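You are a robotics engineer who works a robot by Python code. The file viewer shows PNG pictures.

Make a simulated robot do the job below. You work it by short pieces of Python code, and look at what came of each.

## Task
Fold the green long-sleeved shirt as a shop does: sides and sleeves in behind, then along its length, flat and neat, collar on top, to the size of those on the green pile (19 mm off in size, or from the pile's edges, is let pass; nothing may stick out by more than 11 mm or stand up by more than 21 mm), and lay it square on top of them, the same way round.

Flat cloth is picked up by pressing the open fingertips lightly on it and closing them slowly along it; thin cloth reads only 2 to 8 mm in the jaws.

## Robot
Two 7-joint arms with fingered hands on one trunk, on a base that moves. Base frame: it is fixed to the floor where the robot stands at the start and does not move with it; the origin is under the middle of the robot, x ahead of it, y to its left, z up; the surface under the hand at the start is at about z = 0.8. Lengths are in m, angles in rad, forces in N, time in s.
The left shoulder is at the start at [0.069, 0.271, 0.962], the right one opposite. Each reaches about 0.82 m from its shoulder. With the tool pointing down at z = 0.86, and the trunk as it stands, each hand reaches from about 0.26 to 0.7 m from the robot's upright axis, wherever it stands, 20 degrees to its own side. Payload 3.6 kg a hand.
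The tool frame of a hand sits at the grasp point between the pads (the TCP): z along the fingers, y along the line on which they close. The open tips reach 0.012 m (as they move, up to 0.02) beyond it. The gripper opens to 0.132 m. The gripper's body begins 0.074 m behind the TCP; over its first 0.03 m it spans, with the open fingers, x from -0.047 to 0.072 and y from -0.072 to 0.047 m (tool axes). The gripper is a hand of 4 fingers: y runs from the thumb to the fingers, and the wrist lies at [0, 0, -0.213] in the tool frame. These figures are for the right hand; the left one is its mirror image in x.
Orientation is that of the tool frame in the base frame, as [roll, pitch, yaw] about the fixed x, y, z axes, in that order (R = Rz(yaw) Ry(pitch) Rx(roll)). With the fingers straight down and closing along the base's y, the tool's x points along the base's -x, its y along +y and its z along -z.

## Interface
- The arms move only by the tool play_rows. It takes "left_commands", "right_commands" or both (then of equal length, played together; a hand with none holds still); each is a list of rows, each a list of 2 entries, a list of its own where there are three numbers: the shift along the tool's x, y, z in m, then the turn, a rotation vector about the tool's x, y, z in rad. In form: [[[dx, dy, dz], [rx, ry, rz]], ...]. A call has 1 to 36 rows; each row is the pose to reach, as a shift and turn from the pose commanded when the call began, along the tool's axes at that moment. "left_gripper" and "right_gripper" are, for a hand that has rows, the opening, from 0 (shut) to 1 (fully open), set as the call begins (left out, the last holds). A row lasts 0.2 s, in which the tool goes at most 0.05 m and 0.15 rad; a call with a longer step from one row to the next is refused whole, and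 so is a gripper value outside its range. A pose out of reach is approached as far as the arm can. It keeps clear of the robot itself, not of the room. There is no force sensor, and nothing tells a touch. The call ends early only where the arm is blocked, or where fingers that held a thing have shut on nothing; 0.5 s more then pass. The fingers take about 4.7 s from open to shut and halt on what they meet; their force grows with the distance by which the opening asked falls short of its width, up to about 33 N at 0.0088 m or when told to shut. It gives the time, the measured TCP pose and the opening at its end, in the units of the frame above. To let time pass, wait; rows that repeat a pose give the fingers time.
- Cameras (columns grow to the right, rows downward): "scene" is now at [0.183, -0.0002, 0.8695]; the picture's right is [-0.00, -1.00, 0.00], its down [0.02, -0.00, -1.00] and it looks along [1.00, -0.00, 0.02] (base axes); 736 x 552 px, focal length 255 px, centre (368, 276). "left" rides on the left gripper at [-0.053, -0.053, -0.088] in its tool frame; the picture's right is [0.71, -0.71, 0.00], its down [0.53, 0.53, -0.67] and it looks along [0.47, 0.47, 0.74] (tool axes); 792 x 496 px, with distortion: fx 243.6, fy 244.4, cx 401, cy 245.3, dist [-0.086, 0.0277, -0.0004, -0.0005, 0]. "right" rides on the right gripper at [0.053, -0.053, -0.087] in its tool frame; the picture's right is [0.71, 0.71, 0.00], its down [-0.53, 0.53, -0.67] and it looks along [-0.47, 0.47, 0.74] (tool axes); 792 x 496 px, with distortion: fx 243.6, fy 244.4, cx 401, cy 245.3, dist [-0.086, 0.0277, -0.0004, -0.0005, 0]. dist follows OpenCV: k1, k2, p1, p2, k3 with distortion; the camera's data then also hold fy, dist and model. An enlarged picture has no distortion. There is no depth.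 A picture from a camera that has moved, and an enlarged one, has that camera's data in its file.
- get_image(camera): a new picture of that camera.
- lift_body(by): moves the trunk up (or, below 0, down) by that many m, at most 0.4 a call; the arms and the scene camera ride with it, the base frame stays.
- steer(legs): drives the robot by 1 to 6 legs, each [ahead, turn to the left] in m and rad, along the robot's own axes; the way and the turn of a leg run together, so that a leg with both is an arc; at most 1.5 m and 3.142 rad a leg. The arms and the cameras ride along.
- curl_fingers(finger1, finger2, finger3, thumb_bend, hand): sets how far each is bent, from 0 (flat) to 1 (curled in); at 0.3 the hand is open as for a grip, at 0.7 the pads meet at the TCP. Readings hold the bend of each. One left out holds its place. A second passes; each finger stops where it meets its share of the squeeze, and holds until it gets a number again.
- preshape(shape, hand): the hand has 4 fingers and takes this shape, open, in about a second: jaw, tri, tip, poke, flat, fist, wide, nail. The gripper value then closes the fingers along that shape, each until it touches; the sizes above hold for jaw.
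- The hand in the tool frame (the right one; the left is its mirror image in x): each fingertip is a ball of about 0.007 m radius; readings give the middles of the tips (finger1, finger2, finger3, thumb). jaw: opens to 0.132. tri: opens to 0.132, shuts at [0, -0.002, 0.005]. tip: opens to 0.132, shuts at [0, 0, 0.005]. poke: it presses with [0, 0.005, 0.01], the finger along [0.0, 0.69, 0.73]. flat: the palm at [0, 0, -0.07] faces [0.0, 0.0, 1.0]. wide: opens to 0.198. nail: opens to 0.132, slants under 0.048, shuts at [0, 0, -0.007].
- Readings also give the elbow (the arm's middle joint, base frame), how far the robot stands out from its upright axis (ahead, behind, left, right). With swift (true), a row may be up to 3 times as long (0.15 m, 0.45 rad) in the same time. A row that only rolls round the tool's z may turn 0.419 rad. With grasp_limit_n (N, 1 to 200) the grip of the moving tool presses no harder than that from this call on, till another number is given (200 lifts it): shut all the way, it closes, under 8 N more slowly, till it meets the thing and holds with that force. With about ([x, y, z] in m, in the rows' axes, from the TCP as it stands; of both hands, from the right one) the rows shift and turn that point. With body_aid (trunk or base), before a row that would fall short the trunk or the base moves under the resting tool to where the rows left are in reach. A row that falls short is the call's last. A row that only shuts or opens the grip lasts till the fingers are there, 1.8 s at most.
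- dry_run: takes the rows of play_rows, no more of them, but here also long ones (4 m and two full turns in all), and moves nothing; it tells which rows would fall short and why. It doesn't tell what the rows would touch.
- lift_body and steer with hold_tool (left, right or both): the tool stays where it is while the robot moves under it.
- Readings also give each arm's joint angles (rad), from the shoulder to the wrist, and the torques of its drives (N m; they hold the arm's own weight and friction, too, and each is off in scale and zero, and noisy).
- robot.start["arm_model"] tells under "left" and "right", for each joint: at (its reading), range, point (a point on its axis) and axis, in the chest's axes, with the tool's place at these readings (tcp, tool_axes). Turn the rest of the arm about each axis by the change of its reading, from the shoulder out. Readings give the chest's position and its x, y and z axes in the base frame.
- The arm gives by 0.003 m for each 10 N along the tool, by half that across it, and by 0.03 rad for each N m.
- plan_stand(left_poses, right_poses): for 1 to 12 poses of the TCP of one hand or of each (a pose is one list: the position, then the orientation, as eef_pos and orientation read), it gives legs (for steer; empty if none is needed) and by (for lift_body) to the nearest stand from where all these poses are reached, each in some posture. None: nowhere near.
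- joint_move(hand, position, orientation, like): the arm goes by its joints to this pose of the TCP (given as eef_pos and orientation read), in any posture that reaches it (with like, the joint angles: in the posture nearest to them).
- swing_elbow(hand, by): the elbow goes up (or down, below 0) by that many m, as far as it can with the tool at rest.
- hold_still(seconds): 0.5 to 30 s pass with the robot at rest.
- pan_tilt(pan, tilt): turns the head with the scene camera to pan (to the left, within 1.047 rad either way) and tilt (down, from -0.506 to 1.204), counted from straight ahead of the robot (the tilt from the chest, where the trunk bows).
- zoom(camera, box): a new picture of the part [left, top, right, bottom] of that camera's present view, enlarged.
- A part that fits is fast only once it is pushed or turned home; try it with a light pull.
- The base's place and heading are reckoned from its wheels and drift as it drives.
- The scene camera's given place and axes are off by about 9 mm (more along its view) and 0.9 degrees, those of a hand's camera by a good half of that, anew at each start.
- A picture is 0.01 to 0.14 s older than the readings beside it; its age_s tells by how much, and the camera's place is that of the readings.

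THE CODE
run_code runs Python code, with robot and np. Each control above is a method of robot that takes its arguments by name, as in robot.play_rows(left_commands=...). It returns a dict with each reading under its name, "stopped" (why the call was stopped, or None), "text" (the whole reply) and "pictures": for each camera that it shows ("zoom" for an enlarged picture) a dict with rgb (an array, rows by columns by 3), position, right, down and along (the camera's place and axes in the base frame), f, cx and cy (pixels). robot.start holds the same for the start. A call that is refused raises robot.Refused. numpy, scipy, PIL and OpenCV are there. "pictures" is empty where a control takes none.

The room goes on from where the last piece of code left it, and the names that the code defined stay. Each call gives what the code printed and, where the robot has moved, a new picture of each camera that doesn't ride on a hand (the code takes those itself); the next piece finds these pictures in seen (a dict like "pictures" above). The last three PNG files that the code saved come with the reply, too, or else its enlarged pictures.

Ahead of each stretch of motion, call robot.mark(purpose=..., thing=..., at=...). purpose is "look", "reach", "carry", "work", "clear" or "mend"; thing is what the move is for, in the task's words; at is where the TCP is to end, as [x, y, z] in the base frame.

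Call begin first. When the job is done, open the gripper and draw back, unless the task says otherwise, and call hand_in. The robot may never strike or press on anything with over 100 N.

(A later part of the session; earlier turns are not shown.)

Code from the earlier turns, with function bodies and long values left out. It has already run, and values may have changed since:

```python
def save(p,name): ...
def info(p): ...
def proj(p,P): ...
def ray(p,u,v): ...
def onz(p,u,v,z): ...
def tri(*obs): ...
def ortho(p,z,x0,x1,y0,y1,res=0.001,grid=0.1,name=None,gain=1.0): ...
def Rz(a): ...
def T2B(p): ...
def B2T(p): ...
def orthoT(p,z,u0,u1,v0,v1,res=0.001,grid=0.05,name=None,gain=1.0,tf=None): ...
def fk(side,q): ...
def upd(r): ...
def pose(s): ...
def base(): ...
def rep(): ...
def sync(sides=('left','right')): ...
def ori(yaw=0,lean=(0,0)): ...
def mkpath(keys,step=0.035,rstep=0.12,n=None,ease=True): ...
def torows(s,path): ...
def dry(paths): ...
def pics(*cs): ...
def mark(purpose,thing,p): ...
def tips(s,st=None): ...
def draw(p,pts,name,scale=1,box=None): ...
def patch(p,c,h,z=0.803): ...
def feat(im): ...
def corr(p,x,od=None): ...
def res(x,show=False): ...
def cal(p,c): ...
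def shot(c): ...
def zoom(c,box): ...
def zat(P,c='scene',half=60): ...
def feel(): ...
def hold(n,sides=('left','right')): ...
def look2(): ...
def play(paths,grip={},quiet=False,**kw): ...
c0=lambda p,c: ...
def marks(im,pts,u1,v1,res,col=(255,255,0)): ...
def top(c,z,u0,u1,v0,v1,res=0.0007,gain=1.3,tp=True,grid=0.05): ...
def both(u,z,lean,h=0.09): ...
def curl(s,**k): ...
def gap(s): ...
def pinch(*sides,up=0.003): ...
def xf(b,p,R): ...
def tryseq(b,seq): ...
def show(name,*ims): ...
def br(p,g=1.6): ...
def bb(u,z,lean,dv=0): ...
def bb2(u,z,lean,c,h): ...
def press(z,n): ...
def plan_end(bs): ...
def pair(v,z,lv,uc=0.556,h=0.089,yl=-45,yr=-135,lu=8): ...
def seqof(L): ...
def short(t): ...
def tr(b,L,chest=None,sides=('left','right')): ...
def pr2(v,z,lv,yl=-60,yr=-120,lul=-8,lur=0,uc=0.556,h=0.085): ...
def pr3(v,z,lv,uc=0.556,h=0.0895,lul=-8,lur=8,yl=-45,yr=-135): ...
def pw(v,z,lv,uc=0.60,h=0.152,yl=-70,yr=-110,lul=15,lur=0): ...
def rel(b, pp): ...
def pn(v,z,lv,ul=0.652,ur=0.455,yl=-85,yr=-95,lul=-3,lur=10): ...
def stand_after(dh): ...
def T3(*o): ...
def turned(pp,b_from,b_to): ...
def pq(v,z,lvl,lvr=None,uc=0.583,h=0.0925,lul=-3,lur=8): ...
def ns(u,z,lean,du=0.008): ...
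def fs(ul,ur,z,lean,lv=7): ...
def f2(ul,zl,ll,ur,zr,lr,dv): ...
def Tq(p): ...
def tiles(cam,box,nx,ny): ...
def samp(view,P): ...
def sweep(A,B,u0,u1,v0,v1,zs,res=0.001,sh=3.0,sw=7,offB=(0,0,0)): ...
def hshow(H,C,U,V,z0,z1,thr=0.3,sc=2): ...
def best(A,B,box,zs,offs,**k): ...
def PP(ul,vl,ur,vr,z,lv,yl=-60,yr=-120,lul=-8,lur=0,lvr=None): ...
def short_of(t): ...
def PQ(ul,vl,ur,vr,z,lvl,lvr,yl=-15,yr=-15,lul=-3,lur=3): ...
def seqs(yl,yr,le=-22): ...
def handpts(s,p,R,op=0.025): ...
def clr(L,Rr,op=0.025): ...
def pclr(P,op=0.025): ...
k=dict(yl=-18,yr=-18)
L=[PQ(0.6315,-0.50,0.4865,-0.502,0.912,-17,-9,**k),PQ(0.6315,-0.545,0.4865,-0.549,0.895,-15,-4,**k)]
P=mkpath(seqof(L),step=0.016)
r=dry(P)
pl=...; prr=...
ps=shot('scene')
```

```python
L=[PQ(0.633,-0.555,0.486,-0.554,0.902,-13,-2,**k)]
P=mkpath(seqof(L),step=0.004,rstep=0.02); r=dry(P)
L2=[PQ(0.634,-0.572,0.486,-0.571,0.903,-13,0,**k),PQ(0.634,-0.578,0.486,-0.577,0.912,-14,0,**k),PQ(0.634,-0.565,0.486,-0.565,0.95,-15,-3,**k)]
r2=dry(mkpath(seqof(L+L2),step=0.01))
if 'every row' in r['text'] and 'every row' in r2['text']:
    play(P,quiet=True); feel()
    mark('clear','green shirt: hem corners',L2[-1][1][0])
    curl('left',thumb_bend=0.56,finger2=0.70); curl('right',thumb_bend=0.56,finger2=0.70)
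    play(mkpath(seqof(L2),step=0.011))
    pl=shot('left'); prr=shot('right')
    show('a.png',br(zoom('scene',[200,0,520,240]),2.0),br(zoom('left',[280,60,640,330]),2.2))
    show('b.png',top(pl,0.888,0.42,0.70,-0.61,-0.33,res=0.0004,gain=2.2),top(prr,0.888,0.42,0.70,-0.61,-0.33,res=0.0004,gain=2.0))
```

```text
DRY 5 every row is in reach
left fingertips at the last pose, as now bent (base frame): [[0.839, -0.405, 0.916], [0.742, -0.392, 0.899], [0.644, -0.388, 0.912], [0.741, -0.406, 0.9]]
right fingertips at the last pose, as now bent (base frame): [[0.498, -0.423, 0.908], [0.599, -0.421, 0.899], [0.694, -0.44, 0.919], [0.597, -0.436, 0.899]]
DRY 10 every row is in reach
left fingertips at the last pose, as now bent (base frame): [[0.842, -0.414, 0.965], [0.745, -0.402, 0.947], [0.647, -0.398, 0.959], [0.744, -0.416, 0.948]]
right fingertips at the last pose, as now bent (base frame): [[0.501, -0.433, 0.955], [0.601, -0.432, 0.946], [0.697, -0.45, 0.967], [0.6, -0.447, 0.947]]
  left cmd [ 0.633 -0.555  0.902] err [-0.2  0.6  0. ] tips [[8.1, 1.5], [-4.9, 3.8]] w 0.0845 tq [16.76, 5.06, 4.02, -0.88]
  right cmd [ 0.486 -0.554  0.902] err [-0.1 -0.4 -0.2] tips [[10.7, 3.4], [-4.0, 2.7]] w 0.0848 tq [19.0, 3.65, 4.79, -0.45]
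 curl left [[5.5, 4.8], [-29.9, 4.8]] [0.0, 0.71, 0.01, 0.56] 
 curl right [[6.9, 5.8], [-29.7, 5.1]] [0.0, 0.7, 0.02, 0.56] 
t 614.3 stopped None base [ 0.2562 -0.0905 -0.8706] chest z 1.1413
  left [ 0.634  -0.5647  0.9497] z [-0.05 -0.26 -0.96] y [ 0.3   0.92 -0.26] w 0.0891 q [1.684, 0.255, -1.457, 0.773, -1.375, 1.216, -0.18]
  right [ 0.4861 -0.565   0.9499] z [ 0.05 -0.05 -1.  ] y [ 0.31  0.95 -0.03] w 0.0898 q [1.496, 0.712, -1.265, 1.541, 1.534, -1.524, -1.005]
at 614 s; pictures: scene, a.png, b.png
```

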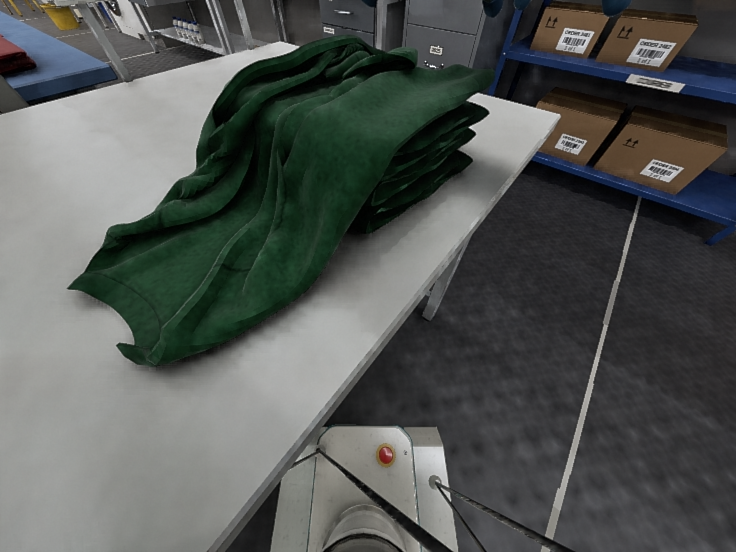

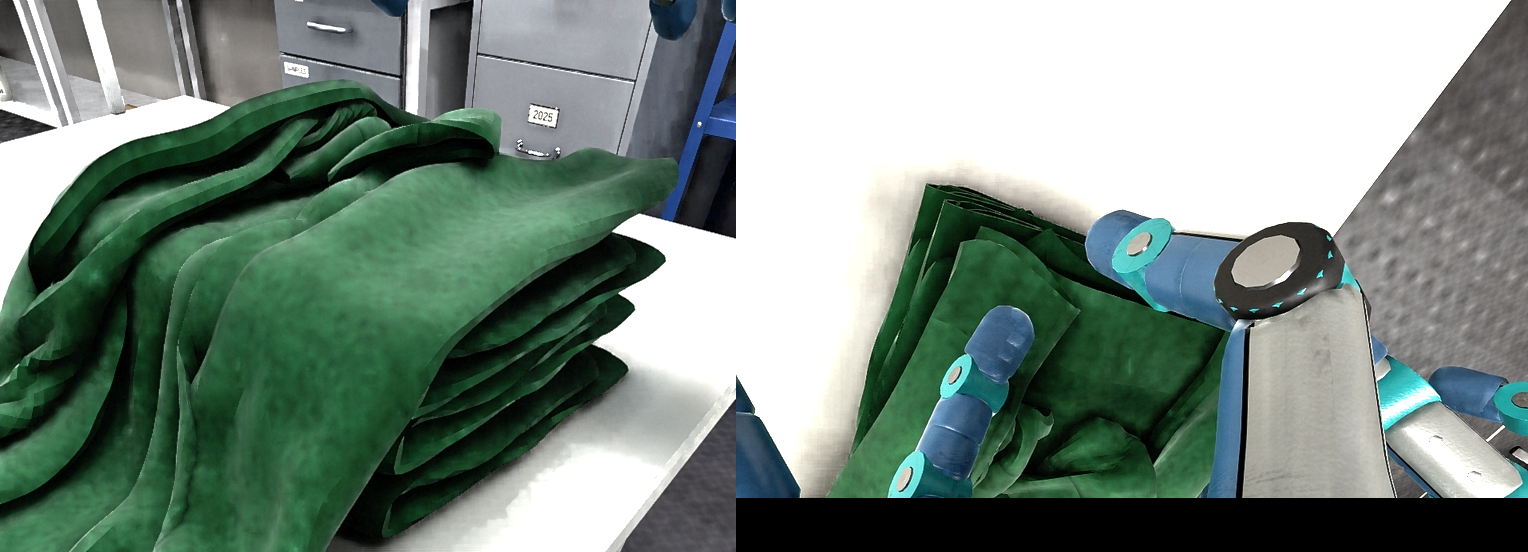

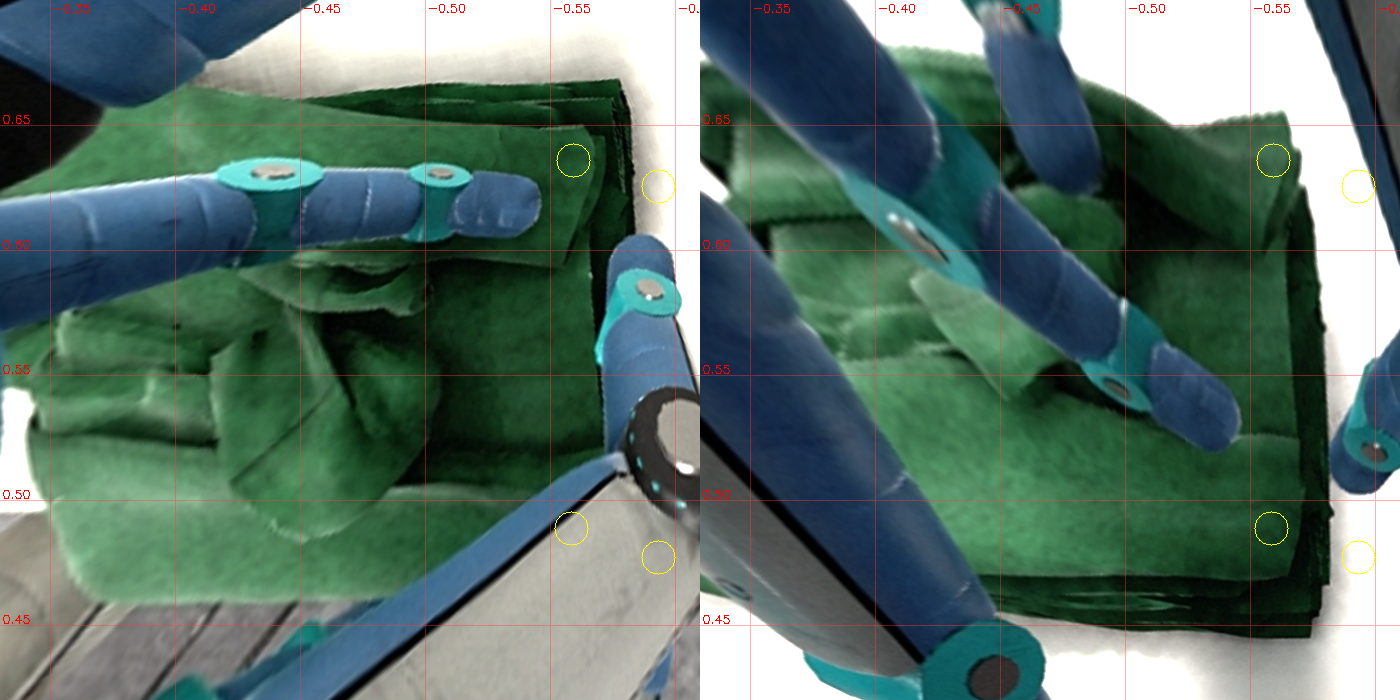

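```python
L=[PQ(0.64,-0.46,0.49,-0.46,0.975,-10,-2,**k),PQ(0.645,-0.31,0.497,-0.30,0.965,-3,0,**k),PQ(0.648,-0.185,0.505,-0.175,0.885,0,0,lul=-4,lur=4,**k)]
P=mkpath(seqof(L),step=0.038); print(pclr(P)); r=dry(P)
if 'every row' in r['text']:
    mark('reach','green shirt: shoulders',L[-1][1][0])
    play(P)
    curl('left',finger2=0.59,thumb_bend=0.59); curl('right',finger2=0.59,thumb_bend=0.59)
    ps=shot('scene'); pl=shot('left'); prr=shot('right')
    show('a.png',br(pl,1.6),br(prr,1.6))
    show('b.png',top(pl,0.81,0.44,0.72,-0.32,-0.08,res=0.0004,gain=2.0),top(prr,0.81,0.44,0.72,-0.32,-0.08,res=0.0004,gain=1.9))
```

```text
(0.015, 0, 1)
DRY 13 right hand would fall short: row 13 (row 13: the arm would meet the robot's body; short by 0.007 m and 0.0 rad; the last pose is in reach with the trunk moved by -0.35 m; with body_aid the robot looks for a place from which the rows are in reach)
left fingertips at the last pose, as now bent (base frame): [[0.771, -0.044, 0.89], [0.673, -0.029, 0.88], [0.577, -0.026, 0.903], [0.67, -0.065, 0.881]]
right fingertips at the last pose, as now bent (base frame): [[0.432, -0.05, 0.89], [0.532, -0.051, 0.88], [0.628, -0.067, 0.902], [0.529, -0.088, 0.879]]
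at 614 s; pictures: scene
```

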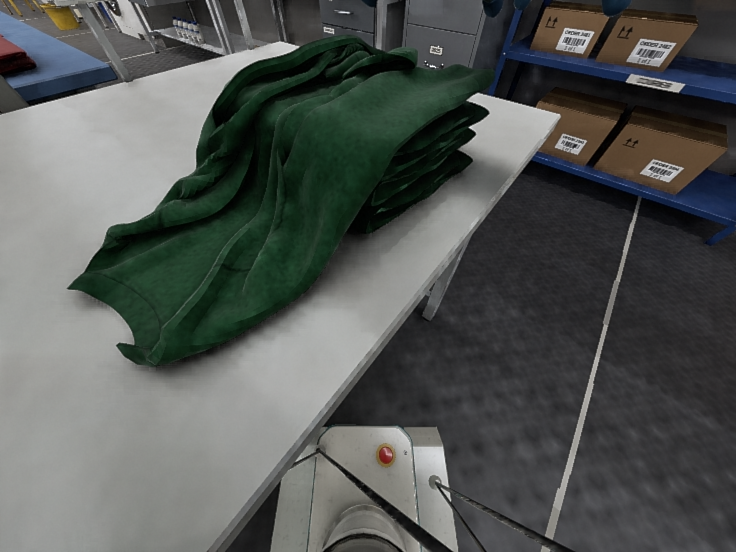

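```python
zs1=zoom('scene',[50,190,290,370])
show('a.png',br(zs1,2.2),top(zs1,0.81,0.44,0.72,-0.32,-0.12,res=0.0004,gain=2.2,tp=False))
```

```text
at 614 s; pictures: a.png
```

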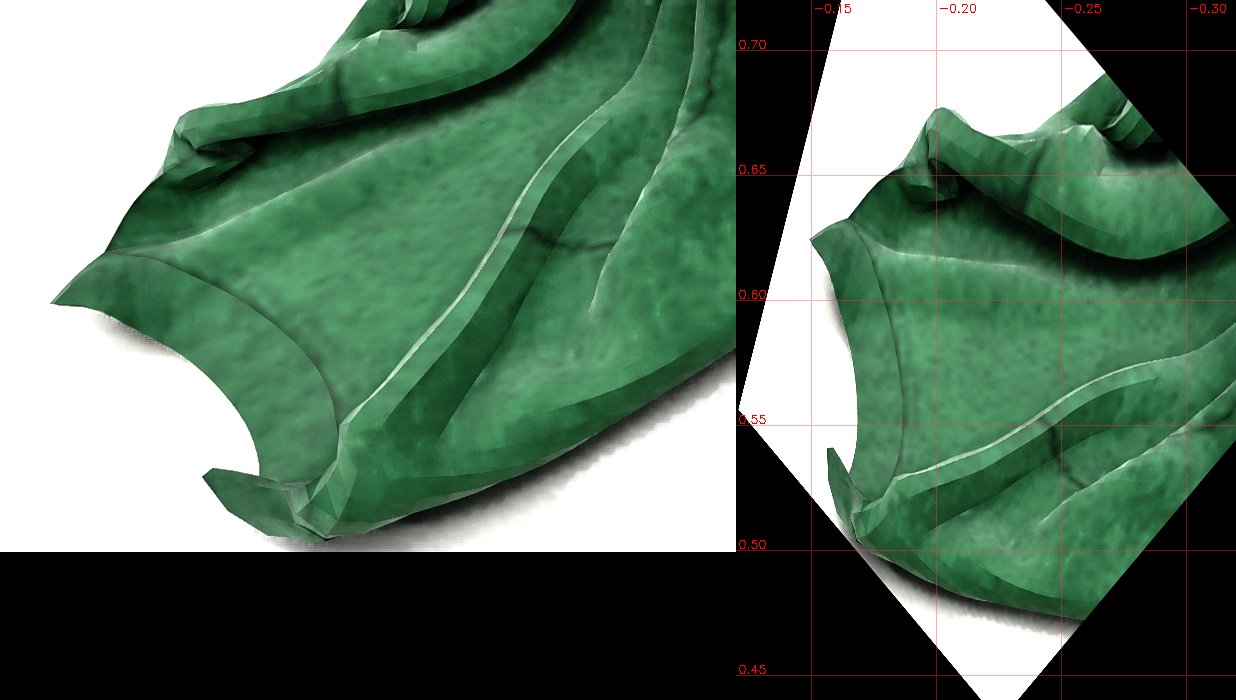

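```python
mark('reach','green shirt: shoulders',[0.503,-0.18,0.875])
L=[PQ(0.635,-0.46,0.487,-0.45,0.975,-10,-2,yl=-20,yr=-18),PQ(0.63,-0.30,0.485,-0.27,0.955,-3,0,yl=-26,yr=-20)]
P=mkpath(seqof(L),step=0.04); print(pclr(P)); r=dry(P)
if 'every row' in r['text']:
    play(P,quiet=True)
    r=upd(robot.steer(legs=[[0,float(np.radians(6))]])); sync(); print(np.degrees(base()[2]), r['stopped'])
    L=[PQ(0.648,-0.195,0.503,-0.18,0.875,-2,-2,lul=-3,lur=3,yl=-22,yr=-14)]
    P=mkpath(seqof(L),step=0.025); print(pclr(P)); r=dry(P)
    if 'every row' in r['text']:
        play(P)
        curl('left',finger2=0.59,thumb_bend=0.59); curl('right',finger2=0.59,thumb_bend=0.59)
        ps=shot('scene'); pl=shot('left'); prr=shot('right')
        show('a.png',br(pl,1.6),br(prr,1.6))
        show('b.png',top(pl,0.81,0.44,0.72,-0.32,-0.08,res=0.0004,gain=2.0),top(prr,0.81,0.44,0.72,-0.32,-0.08,res=0.0004,gain=1.9))
```

```text
(0.011, 0, 1)
DRY 9 every row is in reach
left fingertips at the last pose, as now bent (base frame): [[0.777, -0.173, 0.965], [0.683, -0.145, 0.95], [0.586, -0.128, 0.969], [0.674, -0.181, 0.952]]
right fingertips at the last pose, as now bent (base frame): [[0.434, -0.143, 0.962], [0.534, -0.148, 0.95], [0.629, -0.167, 0.971], [0.529, -0.185, 0.949]]
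-43.9820589058687 None
(0.01, 0, 1)
DRY 6 every row is in reach
left fingertips at the last pose, as now bent (base frame): [[0.772, -0.06, 0.884], [0.676, -0.038, 0.87], [0.579, -0.029, 0.89], [0.67, -0.075, 0.872]]
right fingertips at the last pose, as now bent (base frame): [[0.43, -0.061, 0.881], [0.53, -0.056, 0.87], [0.627, -0.064, 0.892], [0.529, -0.093, 0.871]]
t 619.5 stopped None base [ 0.2508 -0.0987 -0.7676] chest z 1.1411
  left [ 0.6467 -0.194   0.8748] z [-0.05 -0.04 -1.  ] y [ 0.37  0.93 -0.05] w 0.0891 q [1.504, 1.1, -1.641, 2.211, -1.639, 1.143, 0.22]
  right [ 0.5022 -0.1787  0.8752] z [ 0.06 -0.03 -1.  ] y [ 0.24  0.97 -0.02] w 0.0898 q [1.597, -0.014, -1.424, 1.74, 1.388, -1.468, -0.024]
 curl left [[24.4, 5.2], [-24.7, 5.1]] [0.0, 0.59, 0.01, 0.59] 
 curl right [[25.4, 4.5], [-24.5, 5.0]] [0.0, 0.59, 0.02, 0.59]
at 621 s; pictures: scene, a.png, b.png
```

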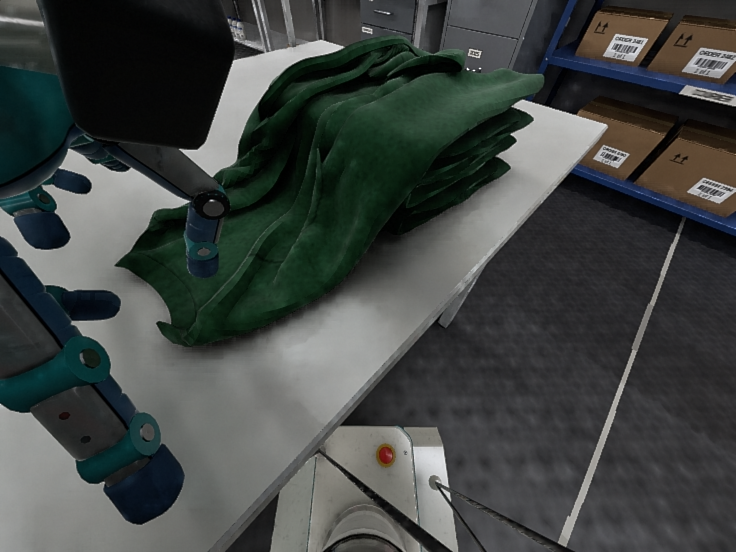

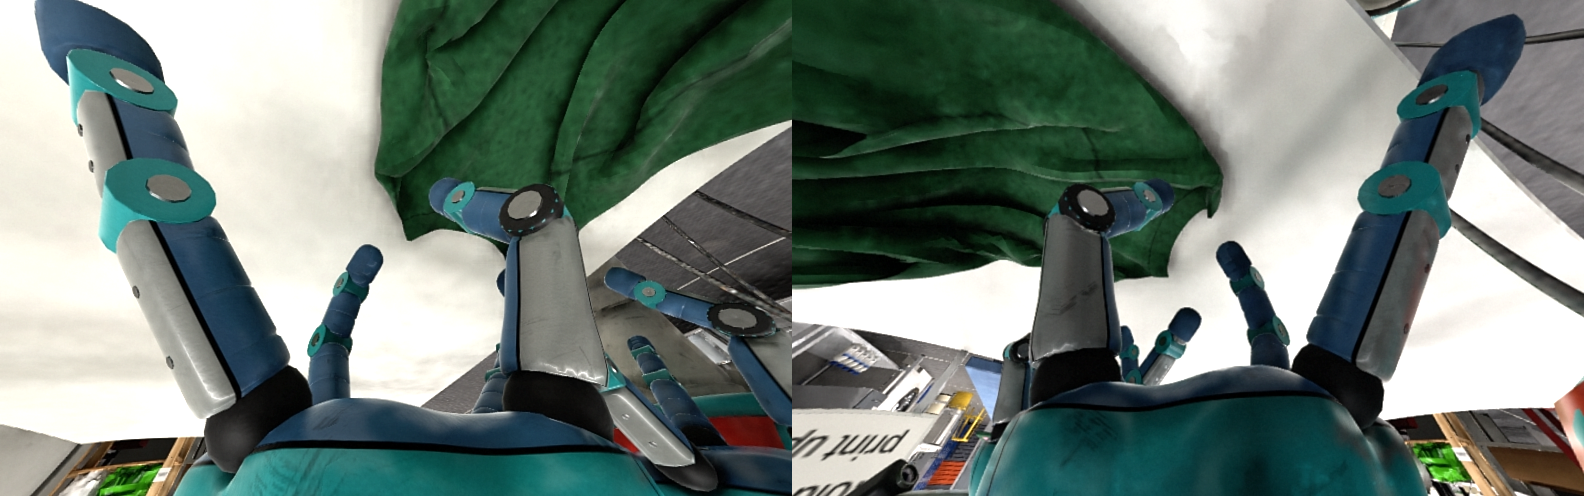

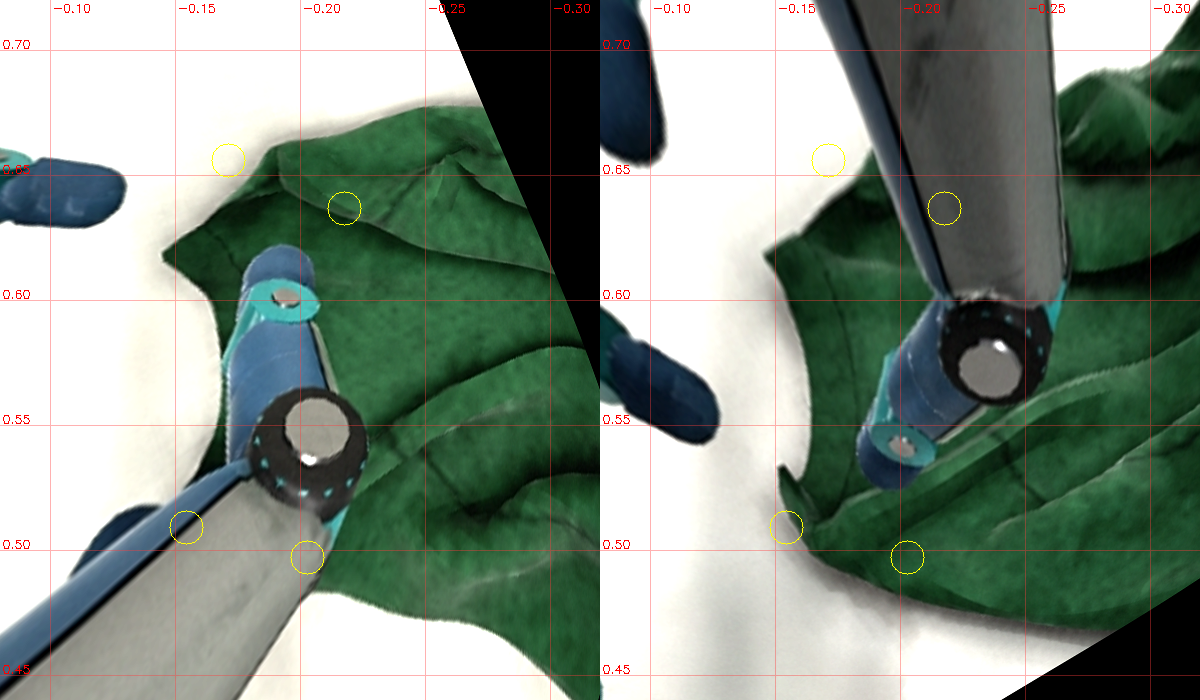

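```python
pick=(([0.653,-0.196,0.8128],ori(-24,(-3,-1))),([0.501,-0.175,0.8122],ori(-12,(2,-2))))
above=tuple((np.array(p)+[0,0,0.025],R) for p,R in pick)
P=mkpath(seqof([above,pick]),step=0.016); print(pclr(P)); r=dry(P)
if 'every row' in r['text']:
    mark('reach','green shirt: shoulders',pick[1][0])
    play(P,quiet=True); feel()
    a1=zoom('left',[280,130,560,340]); a2=zoom('right',[250,130,530,340])
    pinch('left','right'); feel()
    show('a.png',br(a1,1.9),br(a2,1.9))
    show('b.png',br(zoom('left',[300,150,540,330]),2.2),br(zoom('right',[280,150,520,330]),2.2))
```

```text
(0.006, 0, 1)
DRY 6 every row is in reach
left fingertips at the last pose, as now bent (base frame): [[0.777, -0.063, 0.821], [0.684, -0.02, 0.807], [0.584, -0.025, 0.829], [0.675, -0.069, 0.808]]
right fingertips at the last pose, as now bent (base frame): [[0.427, -0.06, 0.82], [0.527, -0.033, 0.806], [0.624, -0.056, 0.827], [0.527, -0.083, 0.808]]
  left cmd [ 0.653  -0.196   0.8128] err [-0.8 -0.2  2.3] tips [[25.1, 4.9], [-24.5, 4.7]] w 0.0874 tq [8.75, 4.14, 3.62, 0.5]
  right cmd [ 0.501  -0.175   0.8122] err [-1.   0.8  1.6] tips [[25.4, 4.5], [-23.6, 5.0]] w 0.0881 tq [13.55, 1.47, 4.03, -0.06]
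 curl left [[16.9, 3.2], [2.5, -2.6]] [0.0, 0.65, 0.01, 0.76] 
 curl right [[13.0, 3.2], [-1.5, 2.1]] [0.0, 0.67, 0.02, 0.68] 
gaps [np.float64(0.0146), np.float64(0.0146)]
  left cmd [ 0.653  -0.196   0.8128] err [-0.6  0.8  0.4] tips [[16.9, 3.2], [2.9, -0.8]] w 0.0838 tq [10.9, 4.22, 4.7, 0.51]
  right cmd [ 0.501  -0.175   0.8122] err [-0.7  0.7  0.9] tips [[13.0, 3.2], [-1.5, 2.1]] w 0.0848 tq [13.21, 2.13, 3.91, 0.31]
at 625 s; pictures: scene, a.png, b.png
```

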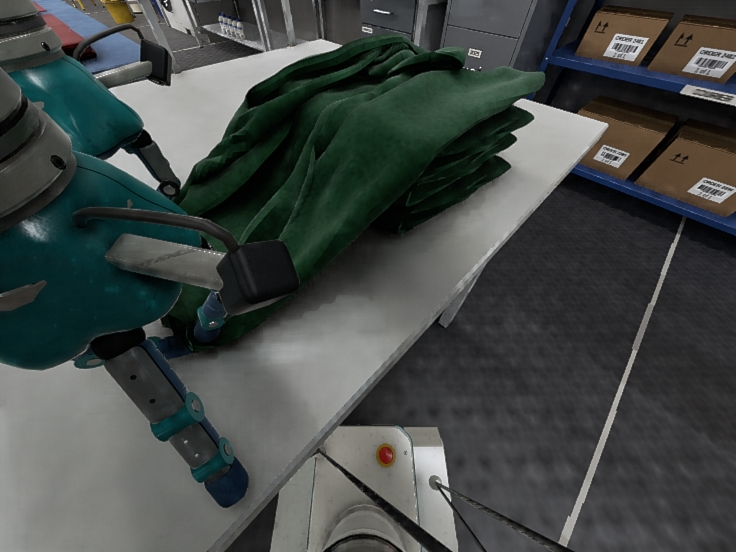

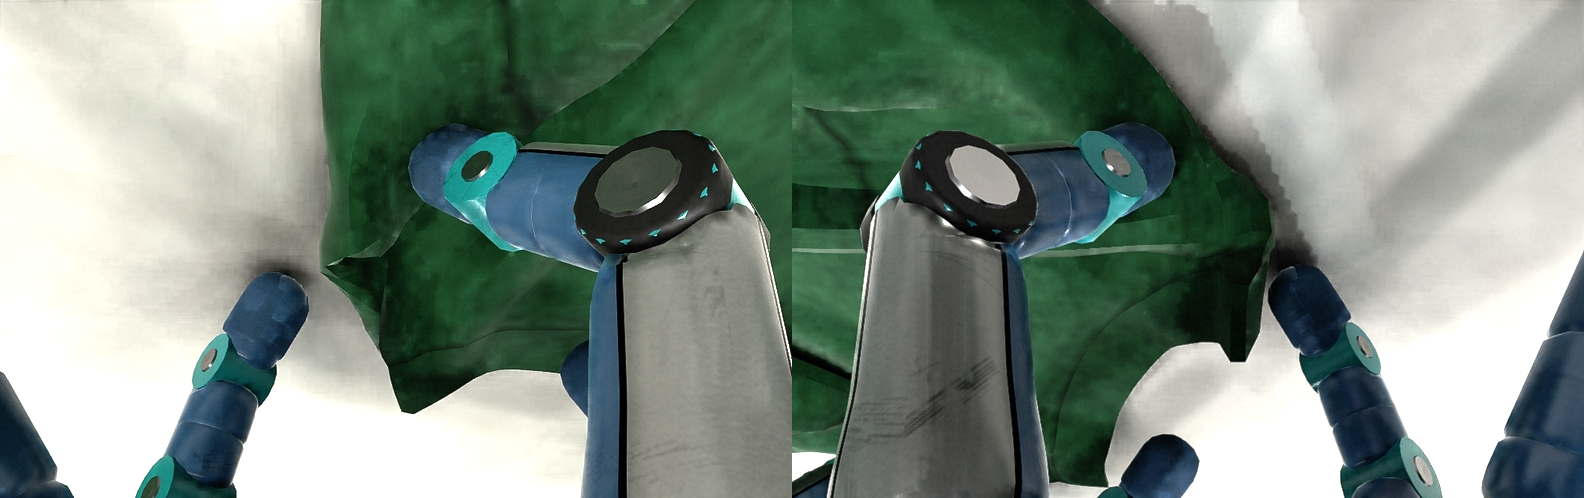

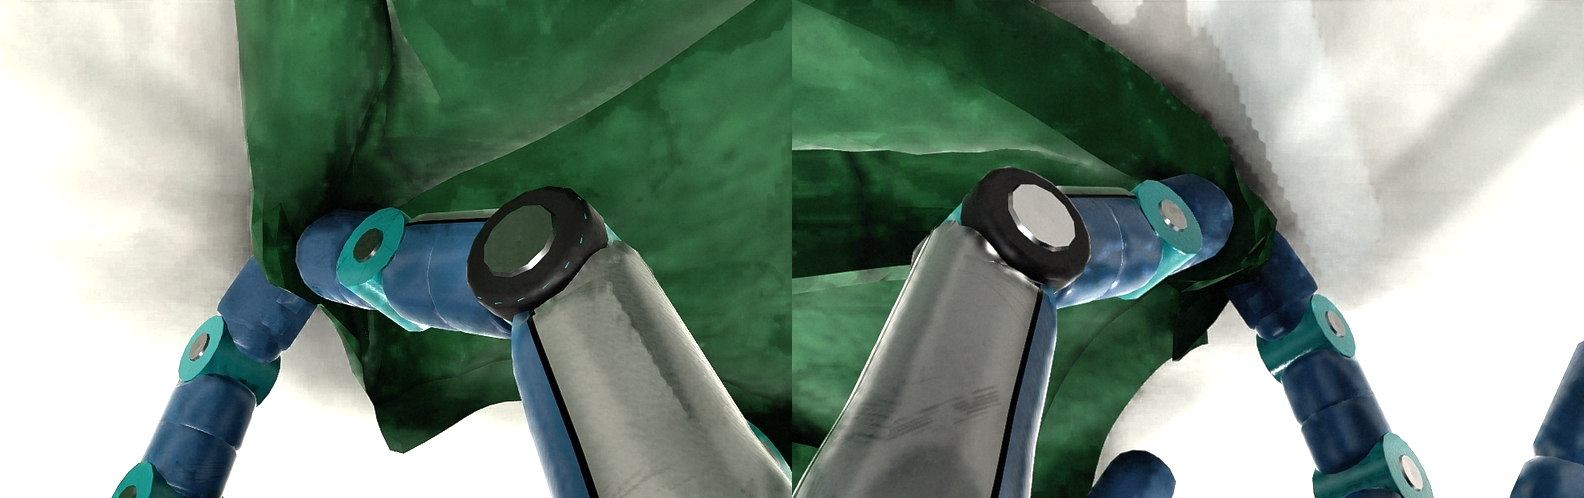

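```python
def FP(ul,vl,ur,vr,z,lvl,lvr,zr=None,yl=-20,yr=-15,lul=-3,lur=3):
    return ([ul,vl,z],ori(yl,(lul,lvl))),([ur,vr,z if zr is None else zr],ori(yr,(lur,lvr)))
L=[FP(0.652,-0.197,0.500,-0.177,0.83,-3,-3,yl=-23,yr=-13),FP(0.647,-0.215,0.495,-0.20,0.88,-8,-6,yl=-21,yr=-14)]
P=mkpath(seqof(L),step=0.014); print(pclr(P,0.007)); r=dry(P)
if 'every row' in r['text']:
    mark('work','green shirt: fold the collar half over',[0.484,-0.555,0.92])
    play(P,quiet=True); print(gap('left'),gap('right')); feel()
    show('b.png',br(zoom('left',[280,100,600,340]),2.2),br(zoom('right',[220,100,540,340]),2.2))
arc=[FP(0.640,-0.245,0.488,-0.235,0.975,-10,-8,zr=0.98),FP(0.632,-0.31,0.480,-0.305,1.055,-6,-4,zr=1.065),FP(0.628,-0.385,0.476,-0.385,1.08,0,2,zr=1.095),FP(0.632,-0.47,0.480,-0.48,1.035,-3,8,zr=1.045),FP(0.636,-0.52,0.484,-0.54,0.965,-5,12),FP(0.636,-0.545,0.484,-0.565,0.92,-6,14)]
for dh in (-6,-8,-10,-12):
    b=stand_after(dh); print(dh,np.round(b,3),tr(b,[L[-1]]+arc))
print([clr(*q,op=0.007) for q in arc])
```

```text
(0.006, 0, 1)
DRY 7 every row is in reach
left fingertips at the last pose, as now bent (base frame): [[0.775, -0.076, 0.892], [0.681, -0.048, 0.874], [0.581, -0.049, 0.892], [0.679, -0.061, 0.881]]
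right fingertips at the last pose, as now bent (base frame): [[0.427, -0.081, 0.884], [0.527, -0.071, 0.875], [0.623, -0.084, 0.899], [0.526, -0.086, 0.878]]
0.014676171162806735 0.01463762275781146
  left cmd [ 0.647 -0.215  0.88 ] err [-0.9  0.5  0.6] tips [[16.6, 4.3], [2.9, -0.8]] w 0.0838 tq [11.21, 4.31, 5.54, 0.38]
  right cmd [ 0.495 -0.2    0.88 ] err [-0.6  1.   0.4] tips [[11.7, 3.8], [-2.8, 1.8]] w 0.0848 tq [13.97, 2.9, 4.71, -0.35]
-6 [  0.26   -0.096 -49.982] OK
-8 [  0.261  -0.095 -51.982] r[1] e robot's body 0.01/0.052
-10 [  0.262  -0.094 -53.982] r[1, 2] e robot's body 0.019/0.087
-12 [  0.263  -0.093 -55.982] r[1, 2] e robot's body 0.027/0.122
[(0.017, 0, 1), (0.022, 0, 1), (0.024, 4, 1), (0.023, 4, 1), (0.029, 4, 1), (0.03, 4, 1)]
at 628 s; pictures: scene, b.png
```

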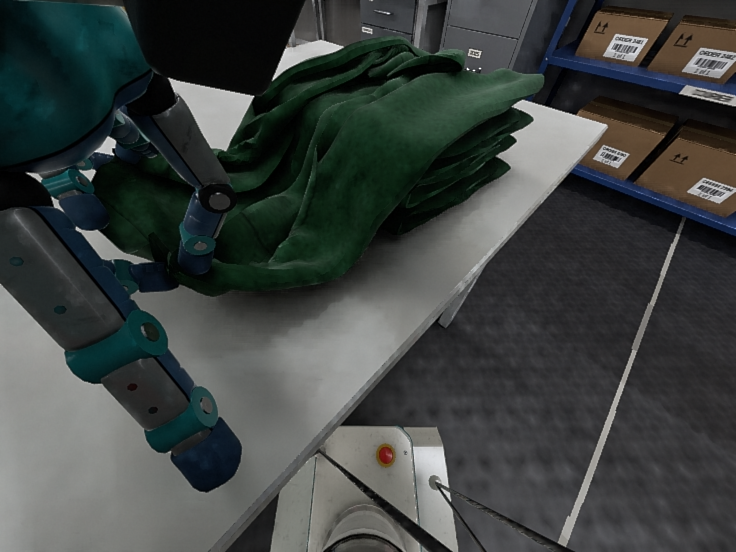

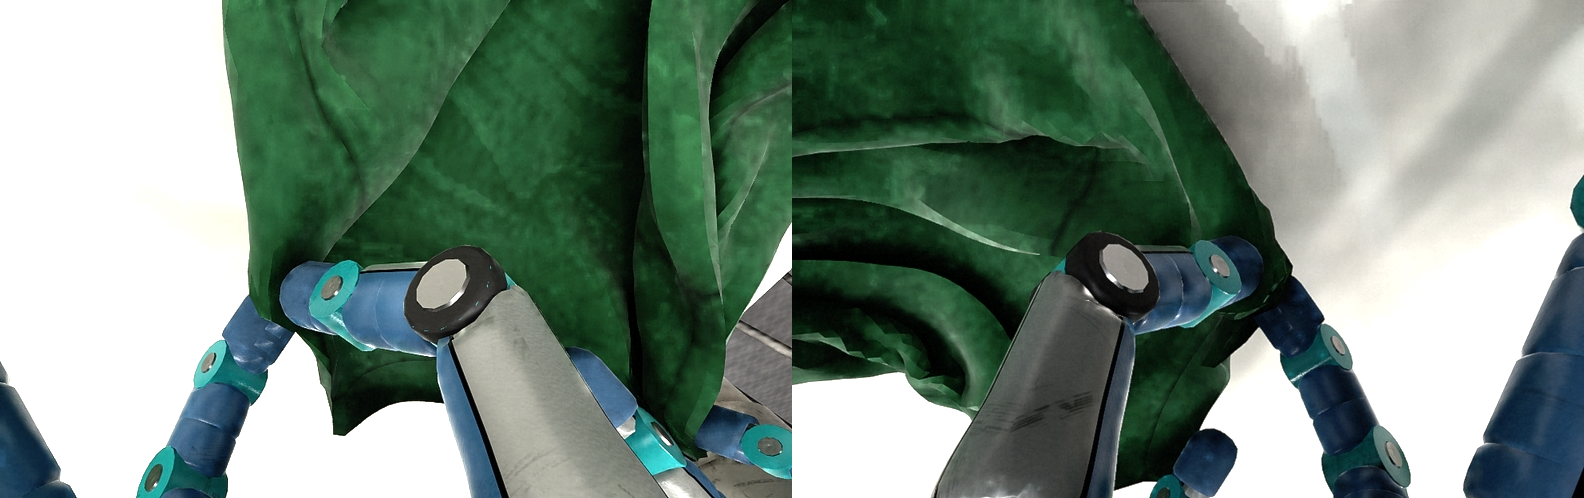

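```python
r=upd(robot.steer(legs=[[0,float(np.radians(-6))]],hold_tool='both')); sync(); rep(); print(np.degrees(base()[2]), r['stopped'],gap('left'),gap('right'))
up=[FP(0.640,-0.240,0.488,-0.228,0.97,-10,-7,zr=0.975),FP(0.632,-0.305,0.480,-0.298,1.045,-6,-4,zr=1.055),FP(0.628,-0.375,0.476,-0.372,1.07,0,2,zr=1.085)]
P=mkpath(seqof(up),step=0.018); print(pclr(P,0.007)); r=dry(P)
if 'every row' in r['text'] and min(gap('left'),gap('right'))>0.012:
    play(P); print(gap('left'),gap('right'))
    pl=shot('left'); prr=shot('right')
    show('a.png',br(pl,1.7),br(prr,1.7))
```

```text
t 630.1 stopped None base [ 0.2552 -0.0953 -0.8296] chest z 1.1413
  left [ 0.6467 -0.2149  0.8798] z [-0.05 -0.14 -0.99] y [ 0.36  0.92 -0.15] w 0.0838 q [1.473, 1.18, -1.621, 2.283, -1.731, 1.073, 0.316]
  right [ 0.494  -0.2003  0.8806] z [ 0.05 -0.1  -0.99] y [ 0.25  0.96 -0.09] w 0.0848 q [1.641, -0.019, -1.436, 1.754, 1.4, -1.508, -0.049]
-47.5343972356798 None 0.014676171162806735 0.01463762275781146
(0.013, 0, 1)
DRY 18 every row is in reach
left fingertips at the last pose, as now bent (base frame): [[0.794, -0.237, 1.077], [0.698, -0.209, 1.066], [0.599, -0.213, 1.087], [0.696, -0.222, 1.071]]
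right fingertips at the last pose, as now bent (base frame): [[0.447, -0.253, 1.093], [0.547, -0.244, 1.082], [0.644, -0.26, 1.1], [0.547, -0.259, 1.083]]
t 634.1 stopped None base [ 0.2553 -0.0953 -0.8296] chest z 1.1409
  left [ 0.6283 -0.3758  1.0704] z [-0.05 -0.   -1.  ] y [ 0.34  0.94 -0.02] w 0.0838 q [1.874, 0.738, -1.422, 1.536, -1.161, 1.538, 0.08]
  right [ 0.4763 -0.3719  1.0854] z [ 0.06  0.03 -1.  ] y [0.25 0.97 0.05] w 0.0848 q [1.73, 0.593, -1.04, 1.845, 1.824, -1.71, -0.482]
0.014676171162806735 0.01463762275781146
at 634 s; pictures: scene, a.png
```

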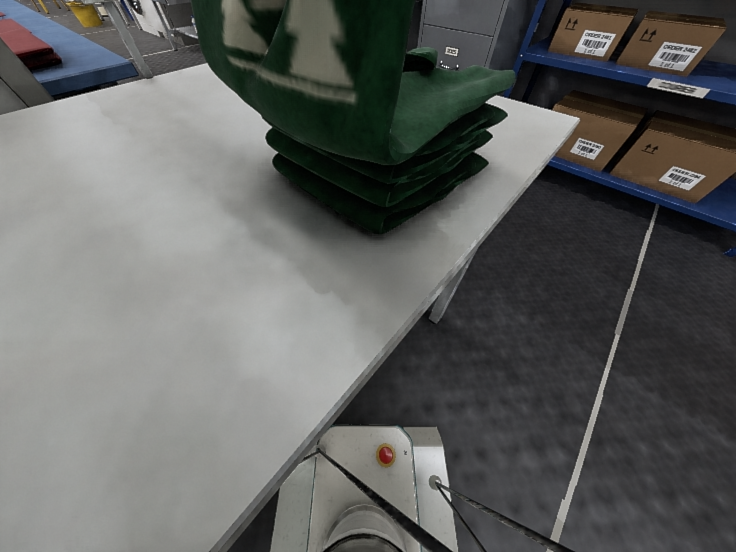

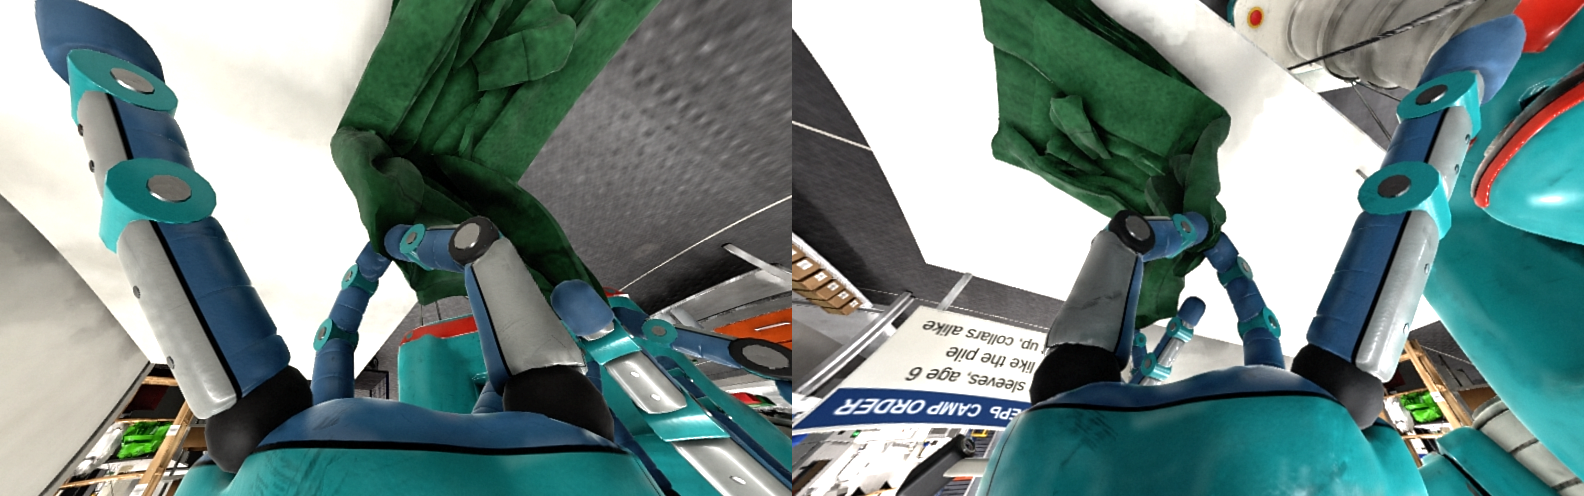

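```python
show('a.png',br(zoom('scene',[180,0,530,262]),2.0),br(zoom('left',[290,20,630,330]),2.2))
show('b.png',top(pl,0.89,0.42,0.72,-0.61,-0.30,res=0.0005,gain=2.2,tp=False),top(prr,0.89,0.42,0.72,-0.61,-0.30,res=0.0005,gain=2.0,tp=False))
dn=[FP(0.632,-0.46,0.480,-0.47,1.035,-5,8,zr=1.045),FP(0.636,-0.515,0.484,-0.535,0.97,-8,12),FP(0.636,-0.545,0.484,-0.565,0.925,-10,14)]
r=dry(mkpath(seqof(dn),step=0.018))
```

```text
DRY 16 every row is in reach
left fingertips at the last pose, as now bent (base frame): [[0.839, -0.399, 0.938], [0.744, -0.374, 0.918], [0.645, -0.375, 0.936], [0.742, -0.386, 0.926]]
right fingertips at the last pose, as now bent (base frame): [[0.499, -0.442, 0.938], [0.599, -0.43, 0.924], [0.696, -0.449, 0.935], [0.598, -0.445, 0.923]]
at 634 s; pictures: scene, a.png, b.png
```

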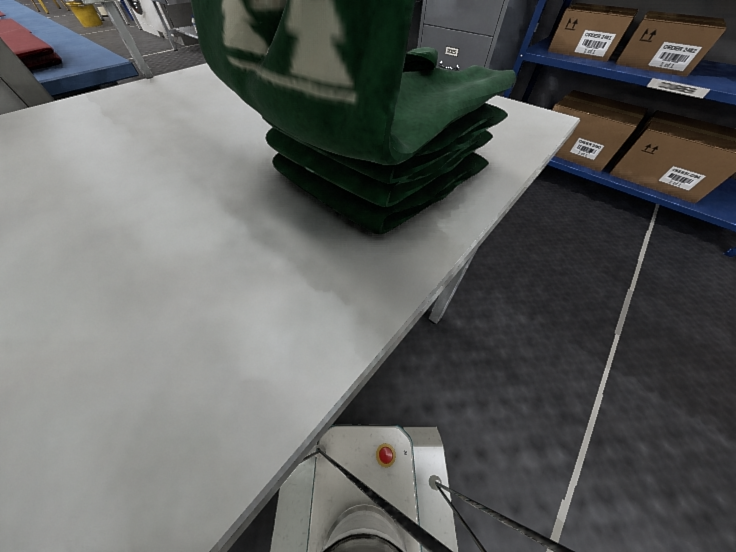

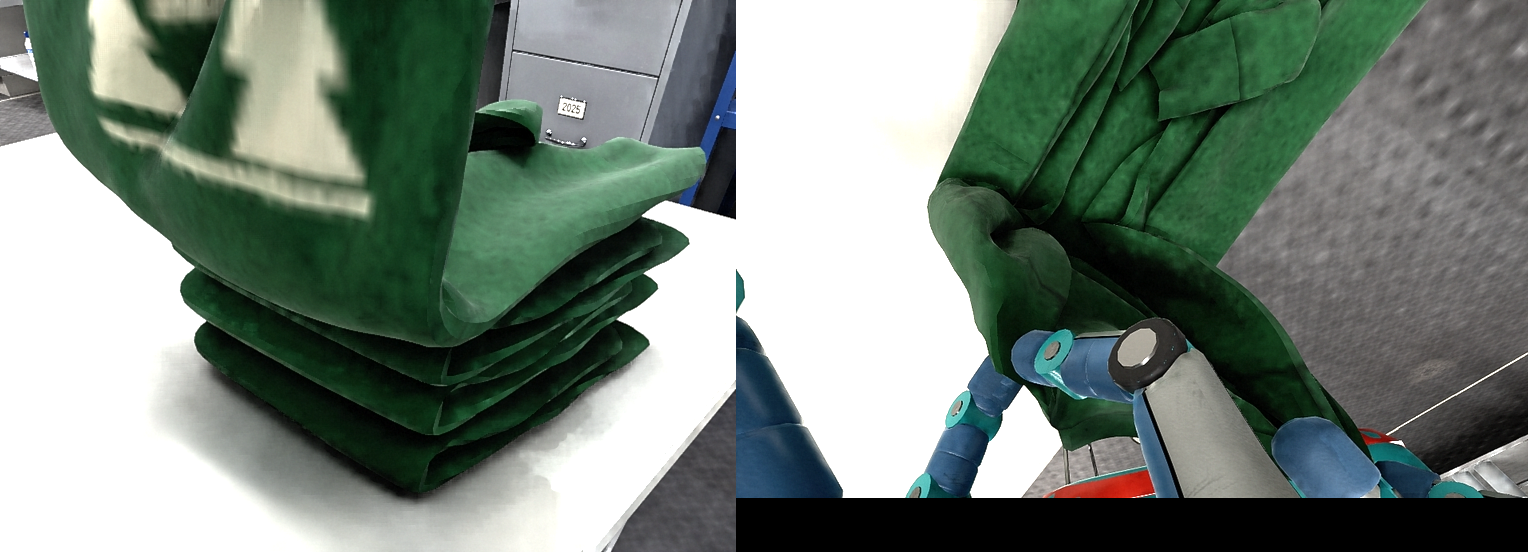

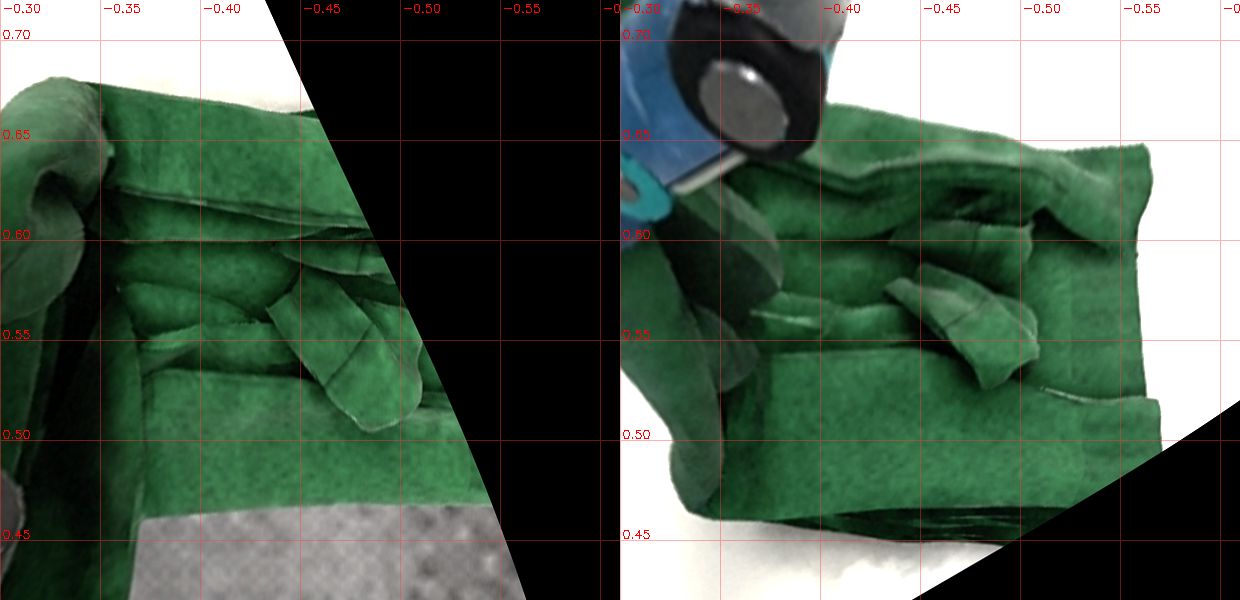

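```python
L=[FP(0.620,-0.385,0.468,-0.385,1.115,0,2,zr=1.128),FP(0.618,-0.392,0.466,-0.392,1.118,0,3,zr=1.131),FP(0.622,-0.41,0.470,-0.412,1.07,-1,5,zr=1.083)]
P=mkpath(seqof(L),step=0.011); r=dry(P)
if 'every row' in r['text']:
    play(P); print(gap('left'),gap('right'))
    pl=shot('left'); prr=shot('right')
    show('a.png',br(zoom('scene',[180,0,530,262]),2.0),br(zoom('left',[290,20,630,330]),2.2))
    show('b.png',top(pl,0.89,0.42,0.72,-0.61,-0.30,res=0.0005,gain=2.2,tp=False),top(prr,0.89,0.42,0.72,-0.61,-0.30,res=0.0005,gain=2.0,tp=False))
```

```text
DRY 12 every row is in reach
left fingertips at the last pose, as now bent (base frame): [[0.796, -0.272, 1.078], [0.7, -0.245, 1.066], [0.601, -0.248, 1.086], [0.698, -0.257, 1.071]]
right fingertips at the last pose, as now bent (base frame): [[0.451, -0.294, 1.092], [0.55, -0.284, 1.08], [0.647, -0.301, 1.097], [0.55, -0.299, 1.081]]
t 637.1 stopped None base [ 0.2553 -0.0953 -0.8296] chest z 1.141
  left [ 0.6222 -0.4098  1.0701] z [-0.05 -0.02 -1.  ] y [ 0.34  0.94 -0.03] w 0.0838 q [1.88, 0.63, -1.419, 1.381, -1.175, 1.548, 0.038]
  right [ 0.4704 -0.4115  1.0835] z [ 0.06  0.08 -0.99] y [0.26 0.96 0.09] w 0.0848 q [1.703, 0.705, -1.068, 1.822, 1.866, -1.67, -0.614]
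0.014676171162806735 0.016356344334844508
at 637 s; pictures: scene, a.png, b.png
```

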